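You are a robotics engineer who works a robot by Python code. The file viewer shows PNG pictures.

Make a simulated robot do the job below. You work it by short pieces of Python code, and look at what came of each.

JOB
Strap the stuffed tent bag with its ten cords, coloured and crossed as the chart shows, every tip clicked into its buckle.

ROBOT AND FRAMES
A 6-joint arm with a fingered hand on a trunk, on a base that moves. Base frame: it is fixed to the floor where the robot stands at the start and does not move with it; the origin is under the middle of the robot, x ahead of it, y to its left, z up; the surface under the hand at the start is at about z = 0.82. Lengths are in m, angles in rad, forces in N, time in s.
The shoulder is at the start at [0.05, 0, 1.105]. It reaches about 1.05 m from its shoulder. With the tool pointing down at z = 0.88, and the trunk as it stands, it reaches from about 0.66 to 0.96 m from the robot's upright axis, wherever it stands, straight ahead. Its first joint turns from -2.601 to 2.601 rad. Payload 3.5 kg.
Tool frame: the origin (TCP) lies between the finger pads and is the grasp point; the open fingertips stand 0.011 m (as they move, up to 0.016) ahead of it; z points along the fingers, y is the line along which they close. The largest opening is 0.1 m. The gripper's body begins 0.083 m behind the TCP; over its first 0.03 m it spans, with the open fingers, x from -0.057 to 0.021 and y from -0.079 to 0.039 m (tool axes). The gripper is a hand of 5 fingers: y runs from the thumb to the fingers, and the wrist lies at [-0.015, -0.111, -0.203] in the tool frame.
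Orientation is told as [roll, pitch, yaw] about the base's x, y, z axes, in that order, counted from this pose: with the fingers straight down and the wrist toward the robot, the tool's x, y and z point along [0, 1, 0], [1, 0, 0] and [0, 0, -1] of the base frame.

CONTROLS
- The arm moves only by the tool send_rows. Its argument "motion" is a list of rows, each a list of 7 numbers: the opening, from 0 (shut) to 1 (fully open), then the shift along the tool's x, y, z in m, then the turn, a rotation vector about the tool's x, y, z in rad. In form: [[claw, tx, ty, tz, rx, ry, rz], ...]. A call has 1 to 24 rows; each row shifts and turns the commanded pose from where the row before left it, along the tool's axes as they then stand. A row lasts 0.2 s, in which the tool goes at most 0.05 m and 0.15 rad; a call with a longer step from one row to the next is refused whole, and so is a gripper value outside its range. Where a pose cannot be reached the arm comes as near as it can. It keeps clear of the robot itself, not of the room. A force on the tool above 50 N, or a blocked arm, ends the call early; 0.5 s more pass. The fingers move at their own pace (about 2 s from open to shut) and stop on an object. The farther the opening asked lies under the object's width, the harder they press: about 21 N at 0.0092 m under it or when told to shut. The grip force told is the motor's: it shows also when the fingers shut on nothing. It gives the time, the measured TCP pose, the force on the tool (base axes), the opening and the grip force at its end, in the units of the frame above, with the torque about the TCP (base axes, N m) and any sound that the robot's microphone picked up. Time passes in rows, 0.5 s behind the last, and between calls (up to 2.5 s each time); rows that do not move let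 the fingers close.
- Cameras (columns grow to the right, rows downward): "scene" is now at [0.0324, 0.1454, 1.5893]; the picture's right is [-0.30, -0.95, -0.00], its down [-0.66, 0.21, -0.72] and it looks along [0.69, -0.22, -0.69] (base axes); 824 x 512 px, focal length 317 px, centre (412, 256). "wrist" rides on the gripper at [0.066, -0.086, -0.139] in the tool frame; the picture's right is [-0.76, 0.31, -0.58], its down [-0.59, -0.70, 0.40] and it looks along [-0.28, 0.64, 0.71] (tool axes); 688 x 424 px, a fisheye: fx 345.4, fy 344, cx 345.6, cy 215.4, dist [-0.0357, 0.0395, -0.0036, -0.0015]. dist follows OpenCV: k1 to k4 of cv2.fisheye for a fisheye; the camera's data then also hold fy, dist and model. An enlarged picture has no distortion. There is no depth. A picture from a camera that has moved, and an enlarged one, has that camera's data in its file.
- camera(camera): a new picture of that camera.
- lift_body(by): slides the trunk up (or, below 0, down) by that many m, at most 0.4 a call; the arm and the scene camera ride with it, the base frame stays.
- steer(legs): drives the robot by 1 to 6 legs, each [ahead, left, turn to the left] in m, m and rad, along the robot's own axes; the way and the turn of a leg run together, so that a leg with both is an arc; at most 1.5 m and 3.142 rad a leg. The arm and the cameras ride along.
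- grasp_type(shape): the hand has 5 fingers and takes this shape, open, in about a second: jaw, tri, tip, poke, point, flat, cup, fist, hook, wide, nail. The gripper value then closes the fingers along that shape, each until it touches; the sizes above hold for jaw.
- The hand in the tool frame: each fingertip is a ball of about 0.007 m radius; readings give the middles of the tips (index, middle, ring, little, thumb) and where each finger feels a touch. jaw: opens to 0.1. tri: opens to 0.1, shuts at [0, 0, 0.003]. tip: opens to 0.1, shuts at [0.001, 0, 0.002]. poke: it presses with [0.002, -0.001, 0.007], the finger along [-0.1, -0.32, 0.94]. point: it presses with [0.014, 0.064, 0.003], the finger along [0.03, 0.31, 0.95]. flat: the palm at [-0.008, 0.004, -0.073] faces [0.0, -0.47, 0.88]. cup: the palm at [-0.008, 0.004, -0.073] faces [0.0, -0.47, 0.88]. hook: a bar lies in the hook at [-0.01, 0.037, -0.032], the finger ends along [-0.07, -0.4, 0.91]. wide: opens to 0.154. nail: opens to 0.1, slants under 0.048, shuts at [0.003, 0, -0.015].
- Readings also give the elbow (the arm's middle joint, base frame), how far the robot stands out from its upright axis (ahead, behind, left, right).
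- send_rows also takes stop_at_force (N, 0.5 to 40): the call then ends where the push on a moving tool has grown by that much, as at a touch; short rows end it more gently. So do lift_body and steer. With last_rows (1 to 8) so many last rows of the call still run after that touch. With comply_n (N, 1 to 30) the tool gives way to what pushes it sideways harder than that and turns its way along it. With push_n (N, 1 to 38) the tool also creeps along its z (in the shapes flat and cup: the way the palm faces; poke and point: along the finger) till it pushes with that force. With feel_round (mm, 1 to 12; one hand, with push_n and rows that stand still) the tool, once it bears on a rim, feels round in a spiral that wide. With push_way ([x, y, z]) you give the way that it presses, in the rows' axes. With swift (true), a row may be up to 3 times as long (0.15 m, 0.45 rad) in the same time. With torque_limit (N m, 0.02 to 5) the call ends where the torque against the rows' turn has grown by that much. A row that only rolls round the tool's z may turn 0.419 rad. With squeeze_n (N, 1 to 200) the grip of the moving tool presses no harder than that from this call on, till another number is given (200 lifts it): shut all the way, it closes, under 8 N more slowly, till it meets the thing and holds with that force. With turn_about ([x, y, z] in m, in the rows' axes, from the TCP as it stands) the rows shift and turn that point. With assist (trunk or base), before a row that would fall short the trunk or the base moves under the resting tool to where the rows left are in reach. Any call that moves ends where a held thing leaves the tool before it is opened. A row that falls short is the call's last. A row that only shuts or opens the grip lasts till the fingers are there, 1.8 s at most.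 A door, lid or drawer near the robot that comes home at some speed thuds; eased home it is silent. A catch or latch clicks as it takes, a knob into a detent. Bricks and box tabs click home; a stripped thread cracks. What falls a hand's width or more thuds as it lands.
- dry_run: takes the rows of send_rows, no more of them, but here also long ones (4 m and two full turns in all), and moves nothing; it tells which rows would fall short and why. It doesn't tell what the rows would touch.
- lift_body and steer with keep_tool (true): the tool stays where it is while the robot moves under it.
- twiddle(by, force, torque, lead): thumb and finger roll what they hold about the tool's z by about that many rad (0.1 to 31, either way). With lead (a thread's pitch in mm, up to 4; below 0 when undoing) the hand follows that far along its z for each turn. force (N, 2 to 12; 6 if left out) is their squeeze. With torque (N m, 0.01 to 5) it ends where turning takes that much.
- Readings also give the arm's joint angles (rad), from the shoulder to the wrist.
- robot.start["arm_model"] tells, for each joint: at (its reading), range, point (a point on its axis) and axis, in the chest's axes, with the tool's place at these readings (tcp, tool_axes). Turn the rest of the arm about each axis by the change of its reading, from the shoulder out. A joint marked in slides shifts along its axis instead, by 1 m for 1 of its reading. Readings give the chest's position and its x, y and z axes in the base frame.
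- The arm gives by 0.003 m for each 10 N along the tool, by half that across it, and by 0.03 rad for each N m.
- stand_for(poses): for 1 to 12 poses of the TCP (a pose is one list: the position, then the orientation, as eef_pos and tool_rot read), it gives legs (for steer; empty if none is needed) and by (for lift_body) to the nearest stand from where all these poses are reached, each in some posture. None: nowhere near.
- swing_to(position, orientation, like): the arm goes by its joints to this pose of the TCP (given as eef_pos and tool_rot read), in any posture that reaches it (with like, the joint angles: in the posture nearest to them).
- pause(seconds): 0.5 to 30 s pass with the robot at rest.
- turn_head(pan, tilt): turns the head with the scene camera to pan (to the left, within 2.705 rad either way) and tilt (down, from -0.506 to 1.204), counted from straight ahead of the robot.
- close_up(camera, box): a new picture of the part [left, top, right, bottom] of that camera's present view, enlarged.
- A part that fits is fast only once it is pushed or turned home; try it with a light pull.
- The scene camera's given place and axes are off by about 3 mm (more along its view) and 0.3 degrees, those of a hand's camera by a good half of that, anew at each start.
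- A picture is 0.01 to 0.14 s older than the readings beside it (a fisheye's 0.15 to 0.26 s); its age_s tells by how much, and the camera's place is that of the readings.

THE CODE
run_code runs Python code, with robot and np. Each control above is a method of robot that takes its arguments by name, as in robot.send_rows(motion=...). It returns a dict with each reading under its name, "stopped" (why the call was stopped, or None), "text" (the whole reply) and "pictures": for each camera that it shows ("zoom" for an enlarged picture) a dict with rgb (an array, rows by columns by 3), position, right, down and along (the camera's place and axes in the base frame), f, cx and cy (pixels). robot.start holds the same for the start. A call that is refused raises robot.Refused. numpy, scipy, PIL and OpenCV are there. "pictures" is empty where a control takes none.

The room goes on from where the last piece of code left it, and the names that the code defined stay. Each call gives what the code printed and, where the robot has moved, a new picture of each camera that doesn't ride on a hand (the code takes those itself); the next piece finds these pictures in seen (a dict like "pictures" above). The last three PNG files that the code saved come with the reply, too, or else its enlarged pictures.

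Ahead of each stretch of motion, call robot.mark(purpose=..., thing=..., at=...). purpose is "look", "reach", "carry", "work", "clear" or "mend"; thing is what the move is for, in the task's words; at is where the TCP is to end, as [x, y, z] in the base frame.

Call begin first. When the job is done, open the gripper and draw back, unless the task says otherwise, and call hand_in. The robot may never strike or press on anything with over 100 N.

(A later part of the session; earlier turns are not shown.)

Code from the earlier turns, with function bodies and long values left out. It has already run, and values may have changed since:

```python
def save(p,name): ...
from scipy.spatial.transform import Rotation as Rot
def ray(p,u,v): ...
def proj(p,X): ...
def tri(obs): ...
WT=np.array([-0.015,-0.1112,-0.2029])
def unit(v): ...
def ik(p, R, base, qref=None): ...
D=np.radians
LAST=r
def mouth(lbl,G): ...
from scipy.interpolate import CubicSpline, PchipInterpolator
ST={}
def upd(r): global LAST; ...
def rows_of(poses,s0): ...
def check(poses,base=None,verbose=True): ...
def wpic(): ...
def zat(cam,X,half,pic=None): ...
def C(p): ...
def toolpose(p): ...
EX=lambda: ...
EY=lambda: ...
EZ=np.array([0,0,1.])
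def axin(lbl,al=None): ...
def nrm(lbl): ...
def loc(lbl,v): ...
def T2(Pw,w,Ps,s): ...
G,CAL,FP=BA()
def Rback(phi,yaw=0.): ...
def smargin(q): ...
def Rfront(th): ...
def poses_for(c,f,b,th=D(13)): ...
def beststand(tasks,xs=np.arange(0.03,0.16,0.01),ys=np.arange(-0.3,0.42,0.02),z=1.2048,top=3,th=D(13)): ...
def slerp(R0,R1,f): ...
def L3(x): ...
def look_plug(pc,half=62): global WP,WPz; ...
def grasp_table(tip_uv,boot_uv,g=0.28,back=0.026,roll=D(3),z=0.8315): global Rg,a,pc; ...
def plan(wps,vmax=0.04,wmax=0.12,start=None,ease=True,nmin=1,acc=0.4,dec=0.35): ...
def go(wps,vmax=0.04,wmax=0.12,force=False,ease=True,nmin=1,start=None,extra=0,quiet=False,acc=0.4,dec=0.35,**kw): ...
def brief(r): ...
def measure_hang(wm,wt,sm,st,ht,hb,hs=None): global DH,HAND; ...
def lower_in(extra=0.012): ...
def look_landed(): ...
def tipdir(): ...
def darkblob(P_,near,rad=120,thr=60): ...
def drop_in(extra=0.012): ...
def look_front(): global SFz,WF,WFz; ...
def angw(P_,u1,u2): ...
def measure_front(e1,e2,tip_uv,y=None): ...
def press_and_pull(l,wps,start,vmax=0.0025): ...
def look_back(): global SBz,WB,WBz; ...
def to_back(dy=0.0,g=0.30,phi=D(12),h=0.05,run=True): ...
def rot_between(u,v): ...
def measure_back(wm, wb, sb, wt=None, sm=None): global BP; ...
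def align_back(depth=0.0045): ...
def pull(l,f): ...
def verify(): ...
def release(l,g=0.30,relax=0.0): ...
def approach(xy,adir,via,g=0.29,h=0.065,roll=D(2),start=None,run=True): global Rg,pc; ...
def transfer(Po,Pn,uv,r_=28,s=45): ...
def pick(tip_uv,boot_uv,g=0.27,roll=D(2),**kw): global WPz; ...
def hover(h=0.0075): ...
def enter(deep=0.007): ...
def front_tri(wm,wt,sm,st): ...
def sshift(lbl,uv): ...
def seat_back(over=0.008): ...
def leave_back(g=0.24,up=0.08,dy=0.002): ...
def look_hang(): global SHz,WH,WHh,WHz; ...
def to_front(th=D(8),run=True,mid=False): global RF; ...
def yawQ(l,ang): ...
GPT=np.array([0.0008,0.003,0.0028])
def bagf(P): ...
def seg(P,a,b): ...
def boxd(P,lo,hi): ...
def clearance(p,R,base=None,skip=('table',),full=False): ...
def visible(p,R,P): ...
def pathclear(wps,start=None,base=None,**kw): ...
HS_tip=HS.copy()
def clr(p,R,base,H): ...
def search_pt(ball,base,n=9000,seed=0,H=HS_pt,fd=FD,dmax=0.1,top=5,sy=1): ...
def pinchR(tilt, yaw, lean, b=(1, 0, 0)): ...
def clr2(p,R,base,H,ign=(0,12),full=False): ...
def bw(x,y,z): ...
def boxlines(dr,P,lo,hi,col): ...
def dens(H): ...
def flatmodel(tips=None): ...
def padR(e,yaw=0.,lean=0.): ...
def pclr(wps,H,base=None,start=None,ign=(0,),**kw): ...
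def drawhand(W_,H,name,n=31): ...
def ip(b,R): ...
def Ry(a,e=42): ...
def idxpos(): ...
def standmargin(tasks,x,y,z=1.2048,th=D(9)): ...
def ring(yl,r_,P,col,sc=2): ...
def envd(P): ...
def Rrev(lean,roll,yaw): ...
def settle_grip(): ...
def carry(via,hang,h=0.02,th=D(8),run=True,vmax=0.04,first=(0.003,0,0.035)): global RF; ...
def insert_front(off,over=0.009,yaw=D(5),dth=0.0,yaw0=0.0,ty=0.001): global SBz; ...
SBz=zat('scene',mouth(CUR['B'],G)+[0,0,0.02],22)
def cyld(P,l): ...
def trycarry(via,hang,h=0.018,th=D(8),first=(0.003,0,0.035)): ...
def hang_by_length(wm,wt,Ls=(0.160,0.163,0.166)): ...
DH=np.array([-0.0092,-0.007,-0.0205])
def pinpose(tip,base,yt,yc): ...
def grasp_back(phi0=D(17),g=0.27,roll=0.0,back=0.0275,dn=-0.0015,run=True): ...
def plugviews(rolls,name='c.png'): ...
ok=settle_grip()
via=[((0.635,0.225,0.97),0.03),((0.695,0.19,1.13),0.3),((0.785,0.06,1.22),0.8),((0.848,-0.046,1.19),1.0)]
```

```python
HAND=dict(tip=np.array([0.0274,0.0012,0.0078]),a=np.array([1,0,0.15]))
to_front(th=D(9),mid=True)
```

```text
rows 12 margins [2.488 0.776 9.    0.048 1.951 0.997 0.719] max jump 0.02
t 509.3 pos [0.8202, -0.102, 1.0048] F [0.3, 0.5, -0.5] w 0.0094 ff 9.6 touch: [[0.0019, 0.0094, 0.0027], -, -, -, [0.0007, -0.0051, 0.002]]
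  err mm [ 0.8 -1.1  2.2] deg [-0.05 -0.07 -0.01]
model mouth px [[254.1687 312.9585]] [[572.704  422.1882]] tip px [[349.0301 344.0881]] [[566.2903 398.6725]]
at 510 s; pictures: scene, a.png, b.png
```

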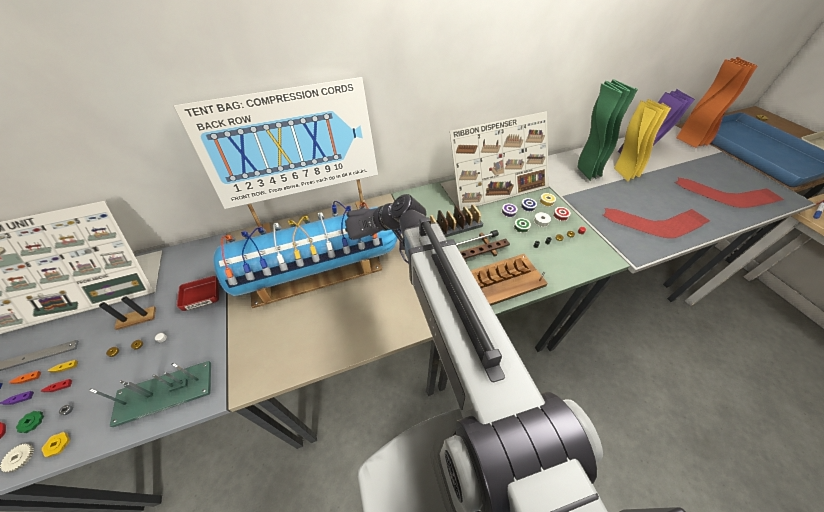

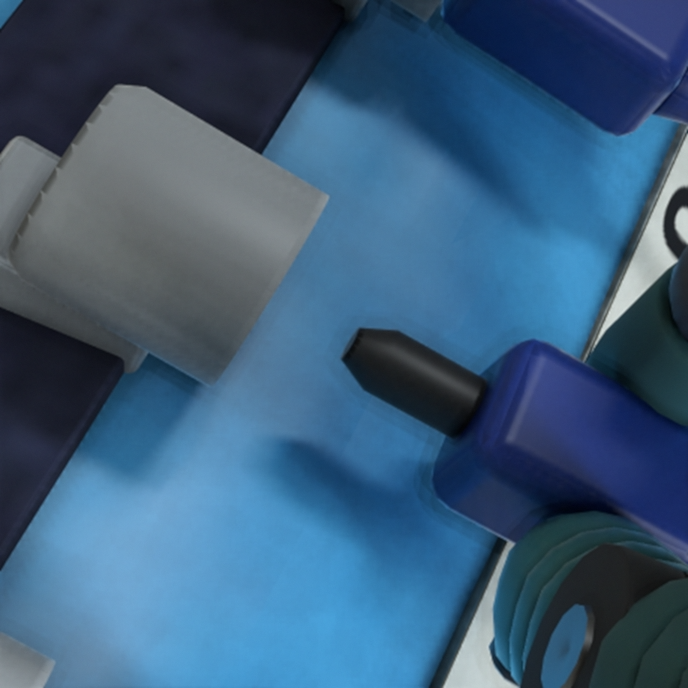

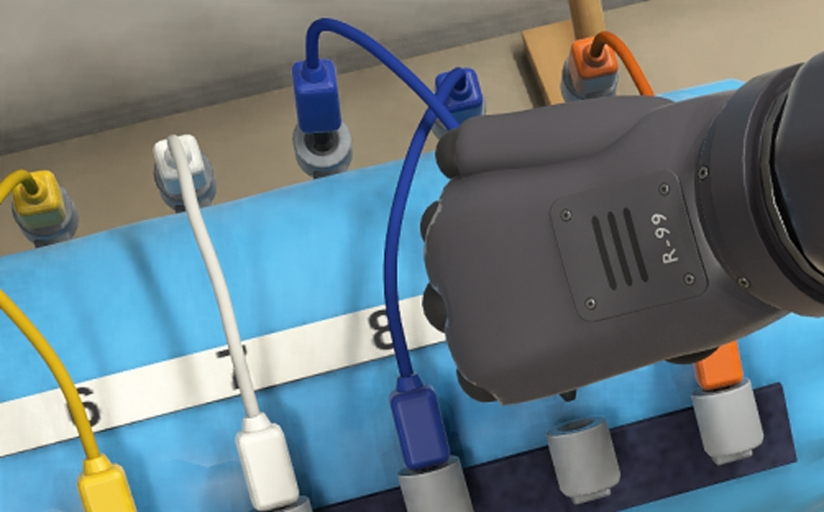

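```python
off=measure_front((329,197),(209,386),(351,344),y=0.0015);pt_,yw_=pinpose((351,344),(468,406),0.0015,0.002)
o2=front_tri((269,291.5),(351,344),(578,426),(570,398))
if np.abs(off-o2)[1:].max()<0.003:
    ok=insert_front(0.6*off+0.4*o2,dth=np.clip(0.6*(pt_-D(9)),-D(3),D(3)),yaw0=-yw_,yaw=D(5),ty=0.002)
```

```text
in hand [0.0272 0.0015 0.0081] depth diff mm -4.1 tip-mouth mm [-8.3354 -0.0372 -0.8492]
pin pitch 11.3 yaw -1.1 0.0115 line at grip [0.001  0.002  0.0029]
tri tip-mouth [-8.4916  0.1663 -1.2286] 0.00013159667305224384 0.00014368048358646968
t 512.3 pos [0.8051, -0.1045, 0.9839] F [8.0, 1.1, 12.6] w 0.009 ff 20.7 touch: [[-0.0003, 0.0114, 0.0029], -, -, -, [-0.0021, -0.0031, 0.0014]] | heard: snap
  err mm [ 3.4 -2.1  3.5] deg [ 0.39 -0.33 -0.54]
  force (axis,y,n) [-14.9   0.6   0.6]
t 513.5 pos [0.8086, -0.1043, 0.9866] F [-3.5, -2.8, -4.4] w 0.0086 ff 20.7 mean force: [-3.13, -2.53, -3.03] | touch: [[0.0027, 0.01, 0.0033], -, -, -, [0.0021, -0.0038, 0.0017]]
  err mm [ 0.8 -2.3 -2.5] deg [-0.01  0.18 -0.27]
  pull [ 4.4 -2.3  1. ]
back mouth px [[460.7413 307.1419]]
at 514 s; pictures: scene, a.png, b.png
```

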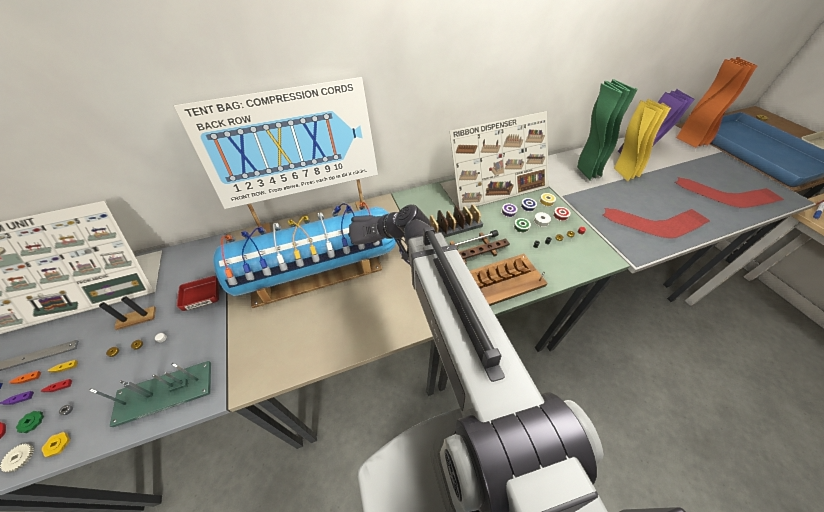

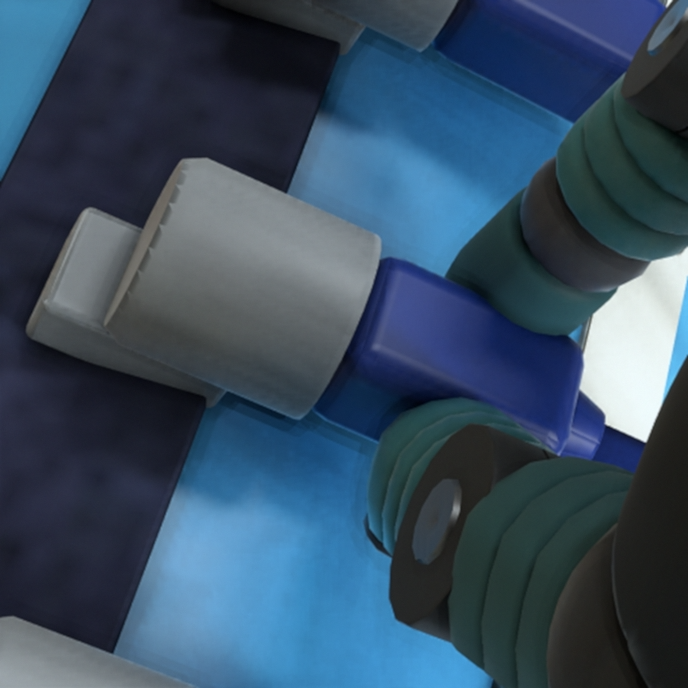

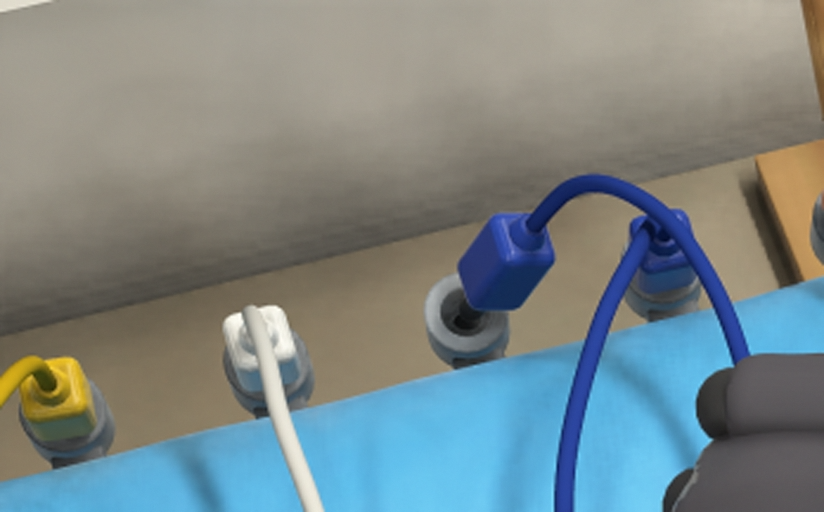

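```python
release('F9',g=0.25,relax=0.002)
l='B8';p0,R0,g0=ST['cmd']
Qg=Rot.from_rotvec(nrm(l)*D(8)).as_matrix()
if (Qg@axin(l))@EY()<0: Qg=Qg.T
RB=Qg@Rback(D(15));gp=mouth(l,G)+np.array([-0.007,-0.008,0.022]);pre=gp-0.066*RB[:,2]
mid=0.55*p0+0.45*pre;mid[0]-=0.025;mid[2]=1.088
wps=[(p0-0.018*R0[:,2]+[0,0,0.016],slerp(R0,RB,0.1),g0),(mid,slerp(R0,RB,0.6),0.25),(pre+[-0.012,0,0.018],slerp(R0,RB,0.95),0.25),(pre,RB,0.25)]
print(pre,RB[:,2],pre+RB@WT);ps=pclr(wps,HS_tip,ign=(),vmax=0.03)
assert check(ps,verbose=False)>0.002
robot.mark(purpose='reach',thing='blue cord back tip',at=L3(gp))
go(wps,vmax=0.03,start=ST['cmd'],quiet=True);look_back()
```

```text
t 516.7 pos [0.808, -0.1034, 0.9863] F [0.0, -0.1, -0.2] w 0.0236 ff 0.1 
  err mm [ 1.4 -1.3 -1.2] deg [-0.01  0.01 -0.22]
[ 0.9322 -0.0625  1.0562] [ 0.2445  0.1471 -0.9584] [ 0.9131 -0.2     1.2419]
clearance [((-0.0037, 'arches', 0), 0), ((0.011, 'arch10', 12), 1), ((0.0207, 'arches', 12), 9)]
rows 10 margins [2.53  0.741 9.    0.03  1.89  0.291 0.765] max jump 0.11
t 519.2 pos [0.9345, -0.0653, 1.0544] F [0.2, -0.4, -0.4] w 0.0236 ff 0.1 
  err mm [ 2.3 -2.8 -1.8] deg [ 0.04  0.03 -0.2 ]
mouth px [[339.4029 386.0661]] [[445.9505 258.7259]]
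at 519 s; pictures: scene, a.png, b.png
```

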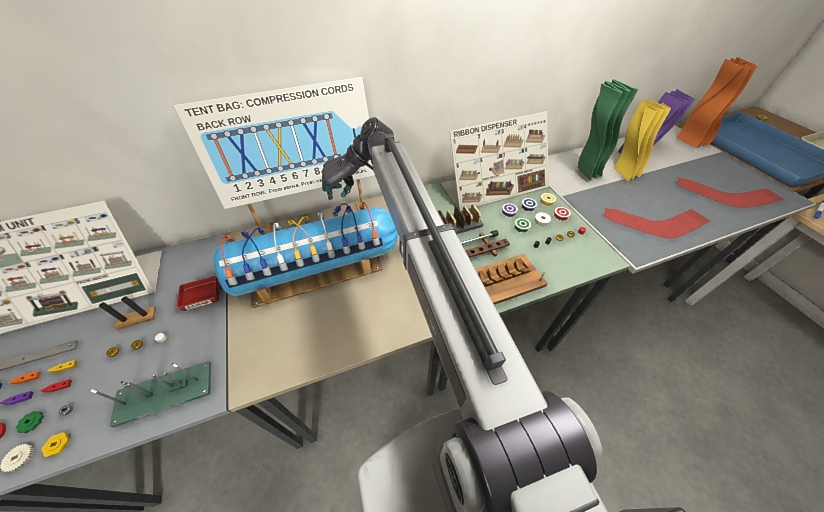

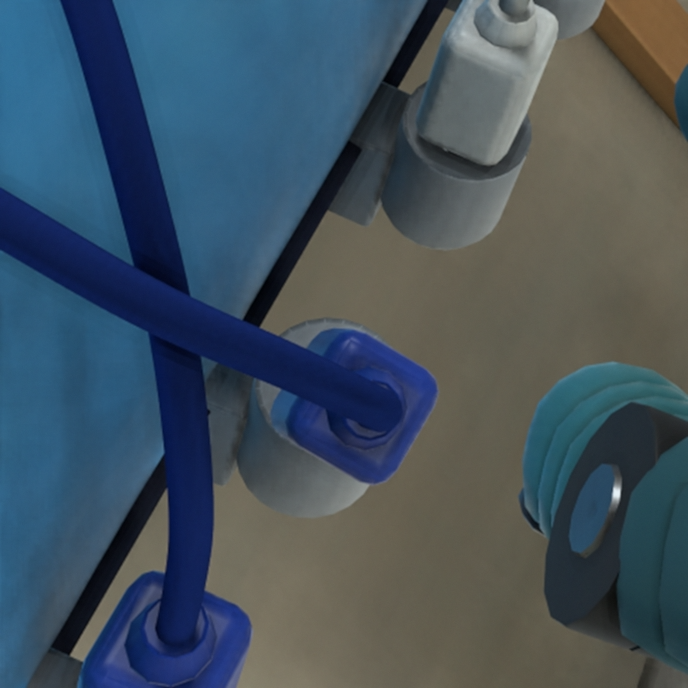

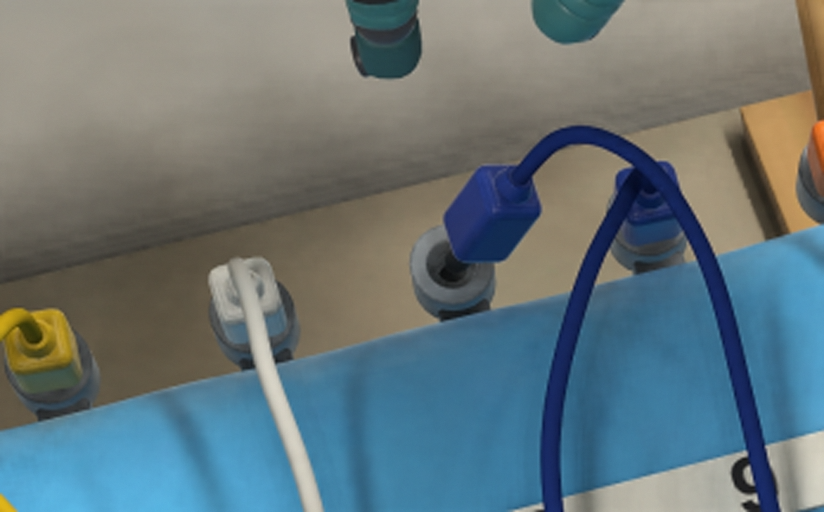

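```python
measure_back((326,385),(372,410),(518,177),sm=(451,265));print(loc('B8',BP['a']))
plugviews((-10,0,10,20))
ftp=np.array(LAST['fingertips']);print(ftp[[0,4]]);Hn=HS_tip.copy();Hn[0,:3]=ftp[0];Hn[12,:3]=ftp[4]
l='B8';Q=rot_between(axin(l),BP['a']);boot=BP['t']-0.04*BP['a']
sh=np.array((451,265))-proj(C(SBz),BP['m'])[0]
def arc(pairs): return [T2(WBz,w_,SBz,np.array(s_)-sh) for w_,s_ in pairs]
for phi in (18,24):
  for fr in (1.0,0.75,0.5):
    Qf=slerp(np.eye(3),Q,fr);Rg=Qf@Rot.from_rotvec(axin(l)*D(3)).as_matrix()@Rback(D(phi))
    gp=BP['t']-0.0275*BP['a'];tg=gp-Rg@np.array([GPT[0],0.0,GPT[2]]);P=tg+Hn[:,:3]@Rg.T
    d9=cyld(P,'B9')-Hn[:,3];p9=seg(P,mouth('B9',G)-0.006*axin(l),mouth('B9',G)-0.02*axin(l))-0.0085-Hn[:,3];c9=seg(P,mouth('B9',G)-0.028*axin(l),mouth('B9',G)-0.05*axin(l)-0.005*nrm(l)+0.004*EY())-0.002-Hn[:,3]
    print(phi,fr,'B9',d9.min().round(4),d9.argmin(),'plug9',p9.min().round(4),p9.argmin(),'cord9',c9.min().round(4),c9.argmin(),{k:round(float((v-Hn[:,3]).min()),3) for k,v in envd(P).items() if k in('chart','bag','arch10')},round(smargin(ik(tg,Rg,ST['base'],ST['q'])),3),Rg[:,2].round(2))
```

```text
mouth-model [-0.0012 -0.0006 -0.0011] len 0.0407 err 0.0002 pitch 55.7 lat 26.8 tip [ 3.5  0.  -0. ] [ 2.8768 -0.3234  0.1407]
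[ 0.8703  0.4516 -0.1965]
[[ 0.001   0.0192  0.0034]
 [ 0.0003 -0.0199  0.0028]]
18 1.0 B9 0.004 12 plug9 -0.0107 13 cord9 0.0011 13 {'bag': 0.008, 'chart': 0.049, 'arch10': -0.003} -0.01 [ 0.02  0.43 -0.9 ]
18 0.75 B9 0.0056 12 plug9 -0.0104 13 cord9 -0.0019 13 {'bag': 0.009, 'chart': 0.052, 'arch10': -0.001} 0.013 [ 0.1   0.34 -0.93]
18 0.5 B9 0.0075 12 plug9 -0.009 13 cord9 -0.0041 13 {'bag': 0.009, 'chart': 0.055, 'arch10': 0.002} 0.035 [ 0.18  0.25 -0.95]
24 1.0 B9 0.0041 12 plug9 -0.0119 13 cord9 -0.0002 13 {'bag': 0.008, 'chart': 0.055, 'arch10': -0.005} 0.011 [ 0.13  0.45 -0.88]
24 0.75 B9 0.0056 12 plug9 -0.0115 13 cord9 -0.0033 13 {'bag': 0.009, 'chart': 0.059, 'arch10': -0.003} 0.034 [ 0.21  0.36 -0.91]
24 0.5 B9 0.0075 12 plug9 -0.0097 13 cord9 -0.0055 13 {'bag': 0.009, 'chart': 0.062, 'arch10': 0.001} 0.056 [ 0.28  0.26 -0.93]
at 519 s; pictures: c.png
```

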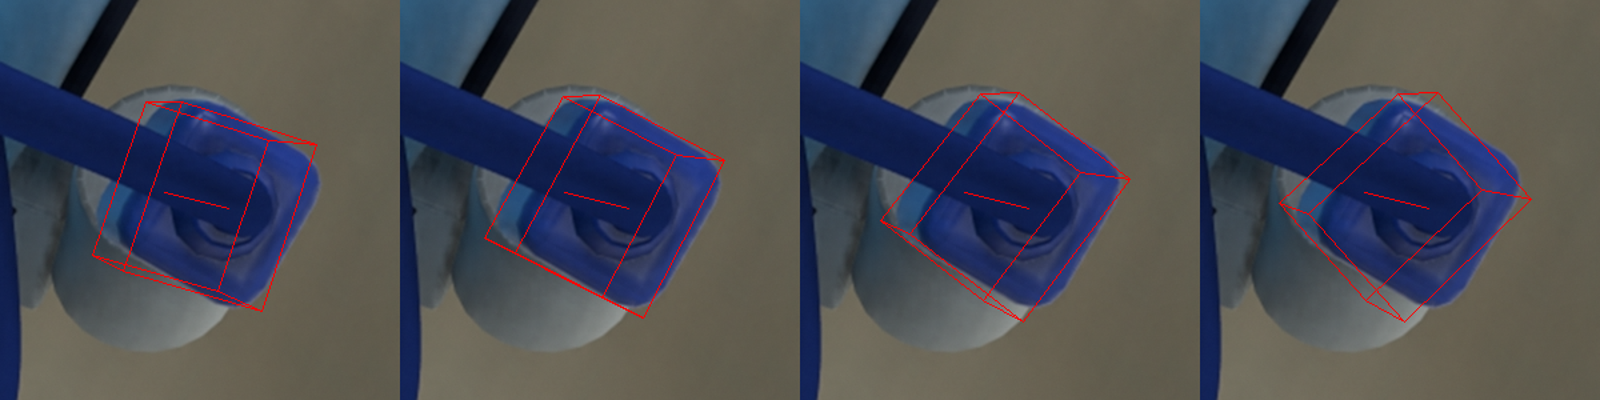

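```python
def poly(P,n=200):
    P=np.array(P,float);s=np.r_[0,np.cumsum(np.linalg.norm(np.diff(P,axis=0),axis=1))];return PchipInterpolator(s,P)(np.linspace(0,s[-1],n))
def curve3(wp,sp):
    Wp=poly(wp,150);out=[];Cw,Cs_=C(WBz),C(SBz);rw=[ray(Cw,*u) for u in Wp]
    for s_ in poly(sp,12):
        o2,d2=ray(Cs_,*(s_-sh));e=[abs((o2-o)@unit(np.cross(d,d2))) for o,d in rw];i=int(np.argmin(e));X,er=tri([(Cw,*Wp[i]),(Cs_,*(s_-sh))]);out.append((X,er[0],i))
    return out
m8=BP['m']
def rel(X): d=X-m8;return np.array([d@EX(),d@EY(),d[2]])
ov=curve3([(385,407),(300,372),(200,328),(100,277),(0,218)],[(518,177),(545,148),(580,133),(620,145),(660,175),(700,245),(725,320)])
un=curve3([(178,630),(188,540),(188,450),(175,340),(135,170),(85,0)],[(640,180),(620,207),(585,280),(560,370)])
print('over');[print((rel(X)*1000).round(1),round(e*1000,1),i) for X,e,i in ov]
print('under');[print((rel(X)*1000).round(1),round(e*1000,1),i) for X,e,i in un]
print('boot',rel(boot)*1000,'tip',rel(BP['t'])*1000, 'B9',rel(mouth('B9',G))*1000)
W_=wpic();save(W_,'a.png')
```

```text
over
[-13.2 -18.4  31.8] 0.0 6
[-17.1 -23.4  40.2] 0.0 2
[-23.4 -29.1  48.2] 0.0 6
[-31.7 -34.6  54.1] 0.1 21
[-41.2 -39.2  57.3] 0.0 47
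[-50.3 -42.9  59. ] 0.0 77
[-59.1 -45.4  59.4] 0.0 111
[-67.4 -46.7  58.8] 0.0 147
[-68.2 -46.5  53.9] 2.7 149
[-68.4 -45.9  48.6] 5.3 149
[-68.5 -45.1  43. ] 8.0 149
[-68.4 -43.9  36.9] 10.5 149
under
[-60.  -39.9  62.6] 0.0 99
[-60.1 -36.8  59.4] 0.0 104
[-62.9 -33.7  58.3] 0.0 115
[-67.8 -30.6  58.7] 0.0 131
[-72.8 -27.6  59.1] 0.0 147
[-72.6 -25.   55.3] 0.5 149
[-71.8 -22.4  51. ] 1.1 149
[-71.  -20.   46.6] 1.8 149
[-70.2 -17.6  42.3] 2.6 149
[-69.5 -15.2  37.9] 3.4 149
[-68.9 -12.9  33.5] 4.3 149
[-68.3 -10.6  29. ] 5.3 149
boot [-11.6431 -18.2257  30.4534] tip [ 1.8864 -0.1617 -2.5714] B9 [  1.2055 -45.4039   1.0525]
at 519 s; pictures: a.png
```

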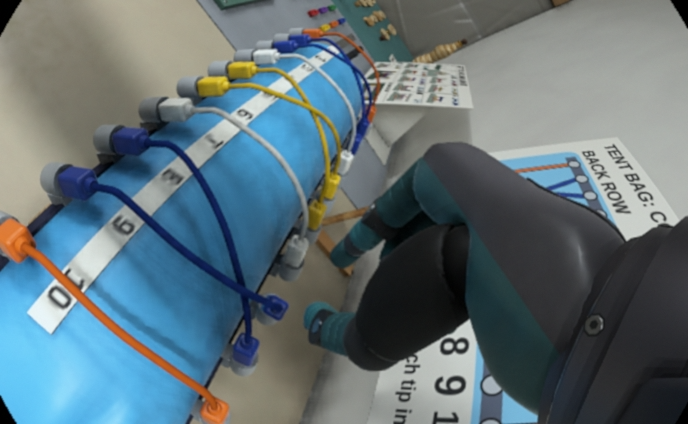

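```python
def W8(x,y,z): return m8+(x*EX()+y*EY()+z*EZ)/1000
own=np.array([boot]+[X for X,e,i in ov[1:8]]);und=np.array([W8(-15,-45,24),W8(-25,-44,36),W8(-40,-40,45),W8(-60,-33,50)])
def pld(P,C_): return np.min([seg(P,C_[i],C_[i+1]) for i in range(len(C_)-1)],0)
def plugd(P,c,a,n):
    a=unit(a);n=unit(n-a*(n@a));L=np.stack([(P-c)@a,(P-c)@np.cross(n,a),(P-c)@n],1);return boxd(L,(-0.0105,-0.0055,-0.0045),(0.0105,0.0055,0.0045))-0.0015
Hd=np.vstack([Hn,0.5*(Hn[12]+Hn[13]),0.5*(Hn[0]+Hn[1])]);Hd[12,3]=0.008
def report(p,R):
    P=p+Hd[:,:3]@R.T;r_=Hd[:,3];o={'own cord':pld(P,own)-0.00175,'own plug':plugd(P,BP['t']-0.024*BP['a'],BP['a'],nrm('B8')),'under':pld(P,und)-0.00175,'plug9':plugd(P,mouth('B9',G)-0.012*axin('B9'),axin('B9'),nrm('B9')),'plug7':plugd(P,mouth('B7',G)-0.012*axin('B7'),axin('B7'),nrm('B7')),'chart':envd(P)['chart']}
    print((rel(P[12])*1000).round(1),{k:(round(float((v-r_).min()*1000),1),int((v-r_).argmin())) for k,v in o.items()})
Qs=Rot.from_rotvec(nrm('B8')*D(5)).as_matrix()
if (Qs@axin('B8'))@EY()<0: Qs=Qs.T
Rg=Qs@Rback(D(13));gpc=W8(-14.2,-12,36.5);tg=gpc-Rg@np.array([0.001,0.0005,0.003])
wps=[(tg+0.008*EX()+[0,0,0.016],Rg,0.25),(tg+0.003*EX()+[0,0,0.003],Rg,0.25),(tg,Rg,0.25)];s0=(BP['p'],ST['cmd'][1],0.25)
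ps=plan(wps,vmax=0.009,wmax=0.1,start=s0,dec=0.3)[0];check(ps)
for p,R,g in ps: report(p,R)
```

```text
rows 8 margins [2.532 0.793 9.    0.045 2.077 0.294 1.209] max jump 0.01
[-16.7 -36.8  77.1] {'own cord': (17.8, 12), 'own plug': (45.3, 12), 'under': (30.0, 12), 'plug9': (46.3, 12), 'plug7': (62.9, 0), 'chart': (85.9, 7)}
[-12.  -35.3  72.3] {'own cord': (16.8, 12), 'own plug': (39.7, 12), 'under': (28.7, 12), 'plug9': (41.1, 12), 'plug7': (57.3, 0), 'chart': (79.4, 7)}
[ -7.5 -33.7  65.4] {'own cord': (14.1, 12), 'own plug': (32.3, 12), 'under': (25.9, 12), 'plug9': (34.3, 12), 'plug7': (50.0, 0), 'chart': (72.2, 7)}
[ -4.9 -32.6  57.4] {'own cord': (11.1, 12), 'own plug': (24.5, 12), 'under': (21.7, 12), 'plug9': (26.7, 12), 'plug7': (42.7, 0), 'chart': (66.5, 7)}
[ -4.8 -32.3  48.8] {'own cord': (7.3, 12), 'own plug': (16.6, 12), 'under': (15.9, 25), 'plug9': (18.5, 12), 'plug7': (36.3, 0), 'chart': (63.2, 7)}
[ -7.7 -32.3  41.5] {'own cord': (3.2, 12), 'own plug': (10.7, 12), 'under': (9.0, 25), 'plug9': (11.4, 12), 'plug7': (32.0, 0), 'chart': (63.9, 7)}
[-10.6 -32.3  37.1] {'own cord': (1.6, 12), 'own plug': (8.2, 12), 'under': (4.2, 25), 'plug9': (7.6, 12), 'plug7': (30.2, 0), 'chart': (65.5, 7)}
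[-12.5 -32.3  35.4] {'own cord': (1.1, 12), 'own plug': (7.5, 12), 'under': (1.7, 25), 'plug9': (6.5, 12), 'plug7': (29.7, 0), 'chart': (66.9, 7)}
at 519 s; pictures: none, as the robot has not moved
```

```python
robot.mark(purpose='reach',thing='blue cord back tip',at=L3(tg))
r=go(wps,vmax=0.009,wmax=0.1,start=s0,quiet=True,dec=0.3)
oldW,oldS=WBz,SBz;look_back()
p,R=toolpose(WBz);ftp=np.array(r['fingertips']);print('thumb',rel(p+R@ftp[4])*1000,'index',rel(p+R@ftp[0])*1000)
```

```text
t 521.3 pos [0.9415, -0.059, 1.0086] F [0.2, 0.1, 0.4] w 0.0236 ff 0.0 
  err mm [ 0.3 -0.  -0.9] deg [ 0.15 -0.06  0.04]
mouth px [[312.0834 410.6407]] [[445.5551 258.5814]]
thumb [-11.6044 -31.8943  35.0292] index [-14.0498   7.0814  37.1675]
at 521 s; pictures: scene, a.png, b.png
```

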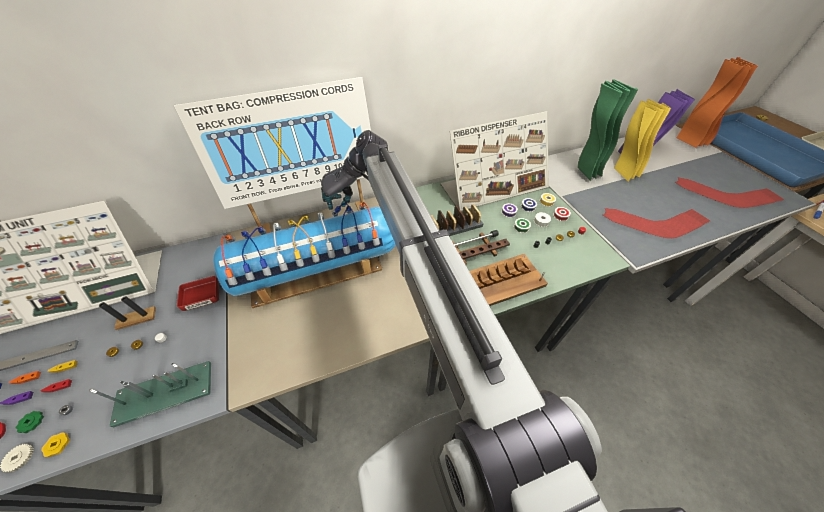

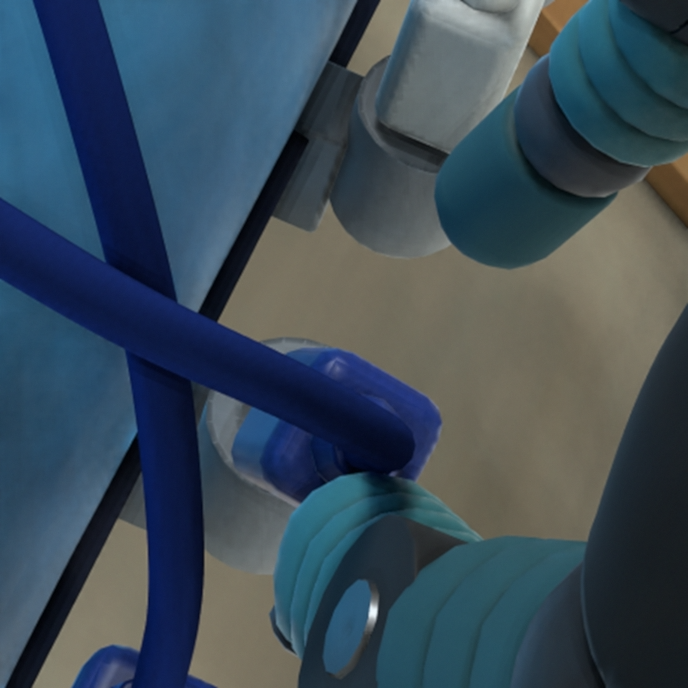

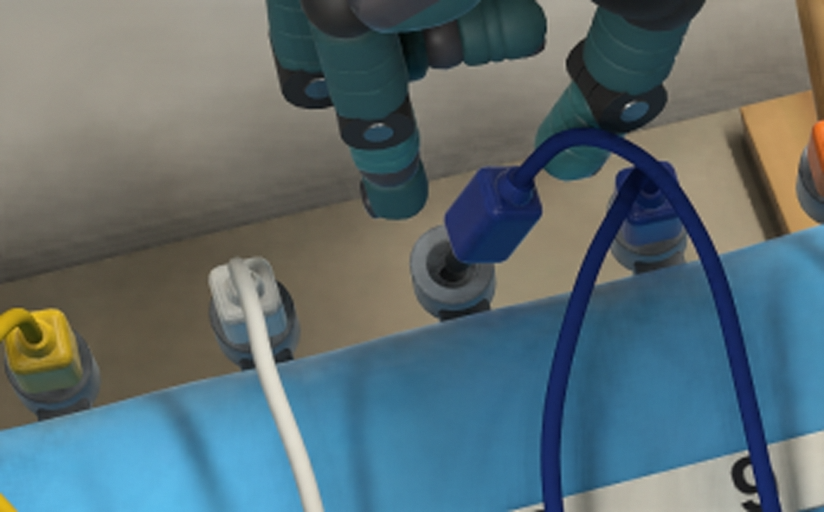

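```python
tg2=tg-0.0022*EX()+[0,0,0.0003]
rows=rows_of([(tg2,Rg,0.25)],(tg,Rg,0.25))+[[0.0]+[0]*6]*3
r=upd(robot.send_rows(motion=rows));ST['g']=0;ST['cmd']=(tg2,Rg,0);brief(r);ok=settle_grip();print(LAST['fingertips'])
look_back()
```

```text
t 524.2 pos [0.939, -0.058, 1.0115] F [-0.9, -0.4, 1.8] w 0.0119 ff 5.0 mean force: [-0.18, 0.02, 0.97] | touch: [[0.0021, 0.0078, 0.0057], -, -, -, [0.0023, 0.0014, 0.0058]]
t 524.6 pos [0.9389, -0.058, 1.0117] F [0.0, -0.9, 1.9] w 0.0118 ff 4.9 mean force: [-0.6, -0.45, 0.98] | touch: [[0.001, 0.0078, 0.0056], -, -, -, [0.002, 0.0021, 0.0062]]
t 525.1 pos [0.9389, -0.058, 1.0117] F [-0.6, 0.0, 1.8] w 0.0118 ff 4.6 mean force: [-0.6, -0.01, 1.34] | touch: [[0.0025, 0.0074, 0.006], -, -, -, [0.0025, 0.0023, 0.0062]]
t 526.0 pos [0.9389, -0.058, 1.0117] F [-1.1, -0.1, 1.9] w 0.0117 ff 5.1 mean force: [-0.81, -0.2, 1.39] | touch: [[0.002, 0.0088, 0.0054], -, -, -, [0.002, 0.0022, 0.0059]]
[[0.0013, 0.0126, 0.0025], [-0.0087, -0.0109, -0.0369], [-0.0226, -0.0179, -0.0466], [-0.0336, -0.0166, -0.0555], [0.0012, -0.0028, 0.0014]]
mouth px [[309.9016 408.2055]] [[445.8713 258.6759]]
at 526 s; pictures: scene, a.png, b.png
```

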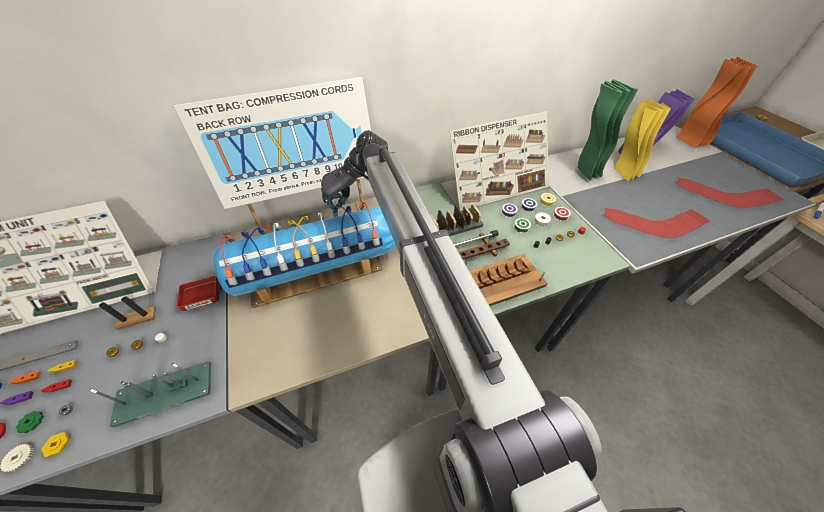

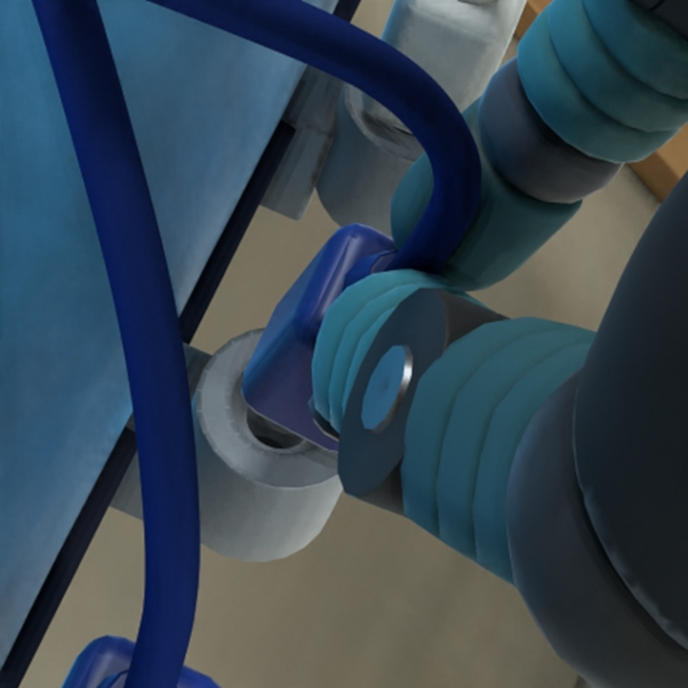

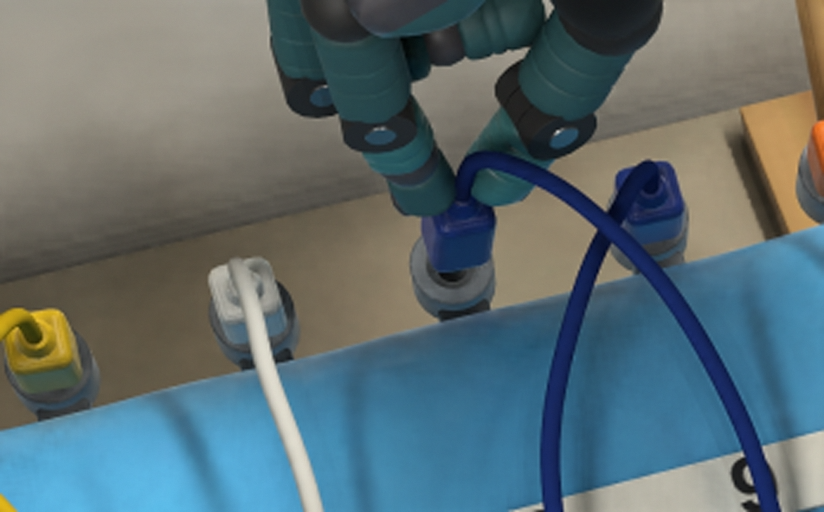

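```python
import inspect
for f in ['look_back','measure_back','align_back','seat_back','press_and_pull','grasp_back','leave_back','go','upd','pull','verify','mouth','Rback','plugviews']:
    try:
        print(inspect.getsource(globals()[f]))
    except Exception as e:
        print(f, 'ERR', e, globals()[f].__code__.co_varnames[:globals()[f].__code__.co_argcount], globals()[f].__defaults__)
print(ST['cmd']); print(BP); print(m8, axin)
look_back()
```

```text
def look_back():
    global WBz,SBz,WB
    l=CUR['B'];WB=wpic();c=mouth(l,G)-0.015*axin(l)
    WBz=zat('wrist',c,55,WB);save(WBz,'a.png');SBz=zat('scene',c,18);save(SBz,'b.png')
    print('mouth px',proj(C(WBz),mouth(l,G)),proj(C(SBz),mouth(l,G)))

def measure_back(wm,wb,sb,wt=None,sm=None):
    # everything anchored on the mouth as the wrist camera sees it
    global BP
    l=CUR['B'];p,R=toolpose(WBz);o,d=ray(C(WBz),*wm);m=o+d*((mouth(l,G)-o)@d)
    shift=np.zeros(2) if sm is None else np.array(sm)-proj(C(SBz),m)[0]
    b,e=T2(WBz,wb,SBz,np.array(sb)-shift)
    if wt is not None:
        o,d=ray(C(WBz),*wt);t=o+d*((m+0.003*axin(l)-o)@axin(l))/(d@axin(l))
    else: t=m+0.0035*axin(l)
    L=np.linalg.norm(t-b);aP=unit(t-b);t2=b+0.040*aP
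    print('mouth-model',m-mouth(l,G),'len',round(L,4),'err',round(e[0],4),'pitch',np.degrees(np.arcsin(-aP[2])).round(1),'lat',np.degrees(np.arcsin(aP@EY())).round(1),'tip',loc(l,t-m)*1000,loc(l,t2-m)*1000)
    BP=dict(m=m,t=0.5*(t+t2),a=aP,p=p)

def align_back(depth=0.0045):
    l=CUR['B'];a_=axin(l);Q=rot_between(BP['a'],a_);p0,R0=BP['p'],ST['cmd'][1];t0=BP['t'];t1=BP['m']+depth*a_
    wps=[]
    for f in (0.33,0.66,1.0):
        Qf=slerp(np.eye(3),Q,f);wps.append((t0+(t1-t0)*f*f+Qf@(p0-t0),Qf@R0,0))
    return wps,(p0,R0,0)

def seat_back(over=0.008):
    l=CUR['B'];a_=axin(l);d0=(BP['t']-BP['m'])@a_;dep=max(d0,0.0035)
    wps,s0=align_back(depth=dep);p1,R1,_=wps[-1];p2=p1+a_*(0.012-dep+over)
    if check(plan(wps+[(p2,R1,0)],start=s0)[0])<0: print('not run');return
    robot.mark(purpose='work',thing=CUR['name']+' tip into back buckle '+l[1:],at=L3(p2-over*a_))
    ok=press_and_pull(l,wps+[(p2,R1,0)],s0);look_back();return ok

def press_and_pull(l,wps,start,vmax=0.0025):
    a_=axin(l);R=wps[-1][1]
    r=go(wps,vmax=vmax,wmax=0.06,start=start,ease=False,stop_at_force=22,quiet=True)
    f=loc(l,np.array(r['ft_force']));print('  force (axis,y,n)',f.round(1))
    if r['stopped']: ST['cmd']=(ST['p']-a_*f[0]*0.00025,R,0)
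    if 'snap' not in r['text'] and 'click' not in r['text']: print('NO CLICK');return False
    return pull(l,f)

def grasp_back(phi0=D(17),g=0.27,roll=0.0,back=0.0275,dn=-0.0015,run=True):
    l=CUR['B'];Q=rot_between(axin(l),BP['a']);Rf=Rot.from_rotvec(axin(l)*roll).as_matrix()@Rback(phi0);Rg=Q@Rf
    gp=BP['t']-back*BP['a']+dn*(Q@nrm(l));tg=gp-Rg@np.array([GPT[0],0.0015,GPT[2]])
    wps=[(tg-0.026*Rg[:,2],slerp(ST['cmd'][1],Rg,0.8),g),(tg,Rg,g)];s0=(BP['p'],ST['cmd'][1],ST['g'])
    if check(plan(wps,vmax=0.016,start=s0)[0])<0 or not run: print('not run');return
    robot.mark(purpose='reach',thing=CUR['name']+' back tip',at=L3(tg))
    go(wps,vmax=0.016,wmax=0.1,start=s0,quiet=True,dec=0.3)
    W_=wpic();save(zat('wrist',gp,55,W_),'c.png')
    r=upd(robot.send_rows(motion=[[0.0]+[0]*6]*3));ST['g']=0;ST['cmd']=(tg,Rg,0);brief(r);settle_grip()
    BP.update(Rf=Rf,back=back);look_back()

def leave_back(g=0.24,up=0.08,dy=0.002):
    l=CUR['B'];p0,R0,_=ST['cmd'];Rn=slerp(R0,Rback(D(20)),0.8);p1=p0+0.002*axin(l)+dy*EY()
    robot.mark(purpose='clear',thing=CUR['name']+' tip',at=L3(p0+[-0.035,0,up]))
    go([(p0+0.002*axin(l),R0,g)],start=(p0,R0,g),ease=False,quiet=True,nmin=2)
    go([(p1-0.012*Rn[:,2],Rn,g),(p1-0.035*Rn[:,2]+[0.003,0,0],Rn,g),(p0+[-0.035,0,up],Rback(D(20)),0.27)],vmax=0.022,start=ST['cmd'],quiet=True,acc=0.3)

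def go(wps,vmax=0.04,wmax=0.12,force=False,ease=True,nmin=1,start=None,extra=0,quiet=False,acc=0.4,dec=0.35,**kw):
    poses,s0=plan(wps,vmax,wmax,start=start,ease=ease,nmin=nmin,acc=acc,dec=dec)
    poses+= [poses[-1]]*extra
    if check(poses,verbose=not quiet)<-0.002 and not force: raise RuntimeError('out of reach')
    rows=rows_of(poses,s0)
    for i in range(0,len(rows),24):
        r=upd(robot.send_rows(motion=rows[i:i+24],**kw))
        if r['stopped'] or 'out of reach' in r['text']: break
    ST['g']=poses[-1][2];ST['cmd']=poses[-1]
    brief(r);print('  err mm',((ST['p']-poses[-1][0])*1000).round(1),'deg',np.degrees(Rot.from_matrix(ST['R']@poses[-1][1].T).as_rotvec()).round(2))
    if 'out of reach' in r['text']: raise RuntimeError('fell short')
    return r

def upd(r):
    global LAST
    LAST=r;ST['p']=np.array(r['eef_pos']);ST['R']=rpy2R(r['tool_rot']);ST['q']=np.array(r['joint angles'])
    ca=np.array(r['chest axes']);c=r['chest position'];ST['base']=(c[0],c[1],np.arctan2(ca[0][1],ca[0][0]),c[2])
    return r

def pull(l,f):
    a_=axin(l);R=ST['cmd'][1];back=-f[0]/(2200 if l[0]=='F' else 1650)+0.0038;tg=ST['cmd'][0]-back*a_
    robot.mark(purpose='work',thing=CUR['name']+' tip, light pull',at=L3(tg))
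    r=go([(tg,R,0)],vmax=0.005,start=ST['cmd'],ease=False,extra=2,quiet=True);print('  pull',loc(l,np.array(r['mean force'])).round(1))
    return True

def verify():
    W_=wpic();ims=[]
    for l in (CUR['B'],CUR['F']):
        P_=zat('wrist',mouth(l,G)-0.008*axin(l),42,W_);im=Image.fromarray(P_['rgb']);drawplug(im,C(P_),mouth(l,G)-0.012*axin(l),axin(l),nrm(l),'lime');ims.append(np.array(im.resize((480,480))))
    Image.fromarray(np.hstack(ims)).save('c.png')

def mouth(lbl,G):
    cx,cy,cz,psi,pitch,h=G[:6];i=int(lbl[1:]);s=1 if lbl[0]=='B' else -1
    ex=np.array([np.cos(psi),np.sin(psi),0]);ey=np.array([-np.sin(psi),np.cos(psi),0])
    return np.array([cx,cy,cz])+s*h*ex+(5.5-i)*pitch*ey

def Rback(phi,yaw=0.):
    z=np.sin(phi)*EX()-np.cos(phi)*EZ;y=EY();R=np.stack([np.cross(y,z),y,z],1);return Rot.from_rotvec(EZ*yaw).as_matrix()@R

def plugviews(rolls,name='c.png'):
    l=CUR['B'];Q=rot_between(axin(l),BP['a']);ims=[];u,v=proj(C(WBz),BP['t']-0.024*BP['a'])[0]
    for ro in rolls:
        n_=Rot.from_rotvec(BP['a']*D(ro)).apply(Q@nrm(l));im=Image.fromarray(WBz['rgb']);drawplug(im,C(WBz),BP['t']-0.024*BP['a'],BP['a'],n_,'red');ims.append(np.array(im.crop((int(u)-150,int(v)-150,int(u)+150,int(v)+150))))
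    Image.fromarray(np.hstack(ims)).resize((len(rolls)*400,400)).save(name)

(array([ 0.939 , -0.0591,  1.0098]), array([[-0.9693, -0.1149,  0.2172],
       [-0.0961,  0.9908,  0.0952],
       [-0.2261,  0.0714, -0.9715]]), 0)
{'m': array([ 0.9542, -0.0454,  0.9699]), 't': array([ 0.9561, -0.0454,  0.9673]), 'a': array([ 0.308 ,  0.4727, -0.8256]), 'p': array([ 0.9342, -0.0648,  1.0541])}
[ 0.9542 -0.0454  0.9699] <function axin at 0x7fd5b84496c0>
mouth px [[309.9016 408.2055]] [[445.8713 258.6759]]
at 526 s; pictures: a.png, b.png
```

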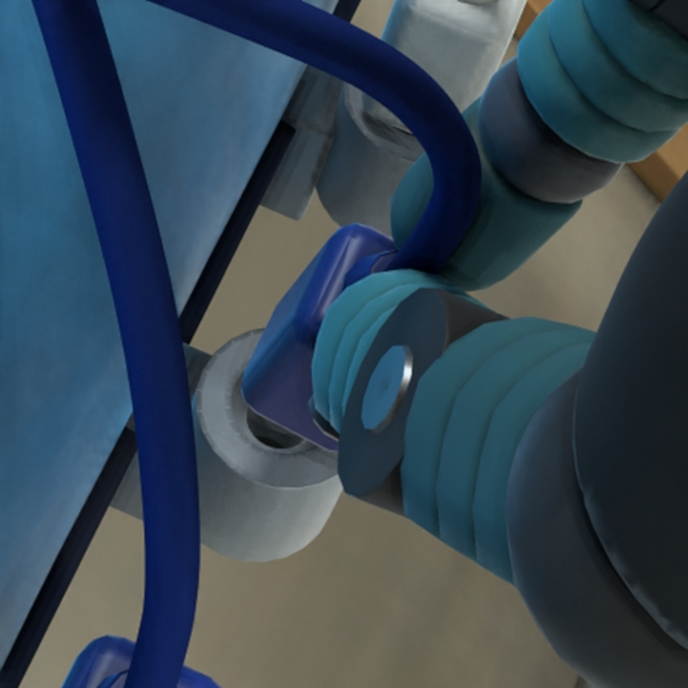

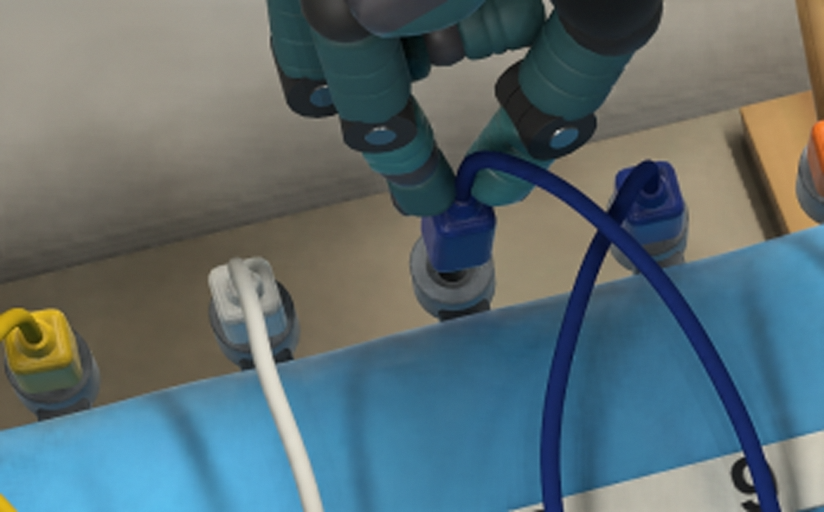

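```python
print(LAST['text'])
l='B8'
p,R=toolpose(WBz);print('p',p, 'cmd',ST['cmd'][0], ST['p'])
print('axin',axin(l),'nrm',nrm(l))
bootc=p+R@np.array([0.002,0.005,0.006]);print('boot contact',bootc,loc(l,bootc-m8)*1000)
print(proj(C(WBz),bootc),proj(C(SBz),bootc))
measure_back((290,408),(410,262),(462,200),sm=(451,265))
print(BP)
plugviews([-15,0,15])
```

```text
time_s: 526.0
eef_pos: [0.9389, -0.058, 1.0117]
tool_rot: [-0.23, -0.074, 1.687]
ft_force: [-1.1, -0.1, 1.9]
mean force: [-0.81, -0.2, 1.39]
wrist_torque: [-0.02, -0.03, -0.01]
gripper_width: 0.0117
finger_force: 5.1
shape: tip
fingertips: [[0.0013, 0.0126, 0.0025], [-0.0087, -0.0109, -0.0369], [-0.0226, -0.0179, -0.0466], [-0.0336, -0.0166, -0.0555], [0.0012, -0.0028, 0.0014]]
touch: [[0.002, 0.0088, 0.0054], -, -, -, [0.002, 0.0022, 0.0059]]
joint angles: [-0.035, 1.569, 0.0, 0.278, 0.742, -1.442, -1.773]
elbow: [0.8235, -0.1908, 1.2039]
joints allow a turn about the tool's z of: [3.84, -0.524]
trunk travel left (down, up): [-0.7, 0.01]
robot x, y, heading: [0.1149, -0.2098, 0.003]
stands out: [0.867, 0.338, 0.31, 0.31]
chest position: [0.1154, -0.2113, 1.2042]
chest axes: [[1.0, -0.0015, 0.0004], [0.0015, 1.0, -0.0007], [-0.0004, 0.0007, 1.0]]
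head pan, tilt: [-0.3, 0.878]
p [ 0.9383 -0.0585  1.0091] cmd [ 0.939  -0.0591  1.0098] [ 0.9389 -0.058   1.0117]
axin [ 0.5724  0.0375 -0.8192] nrm [0.8174 0.0535 0.5736]
boot contact [ 0.9371 -0.0532  1.0032] [-37.4102  -6.6586   4.7236]
[[400.0364 289.2368]] [[468.2206 196.2225]]
mouth-model [-0.0013 -0.0008 -0.0014] len 0.0432 err 0.0006 pitch 60.3 lat 6.2 tip [ 3.5  0.  -0. ] [ 0.3441 -0.3466  0.3261]
{'m': array([ 0.954 , -0.0456,  0.9695]), 't': array([ 0.9553, -0.0456,  0.968 ]), 'a': array([ 0.4754,  0.1399, -0.8686]), 'p': array([ 0.9383, -0.0585,  1.0091])}
at 526 s; pictures: c.png
```

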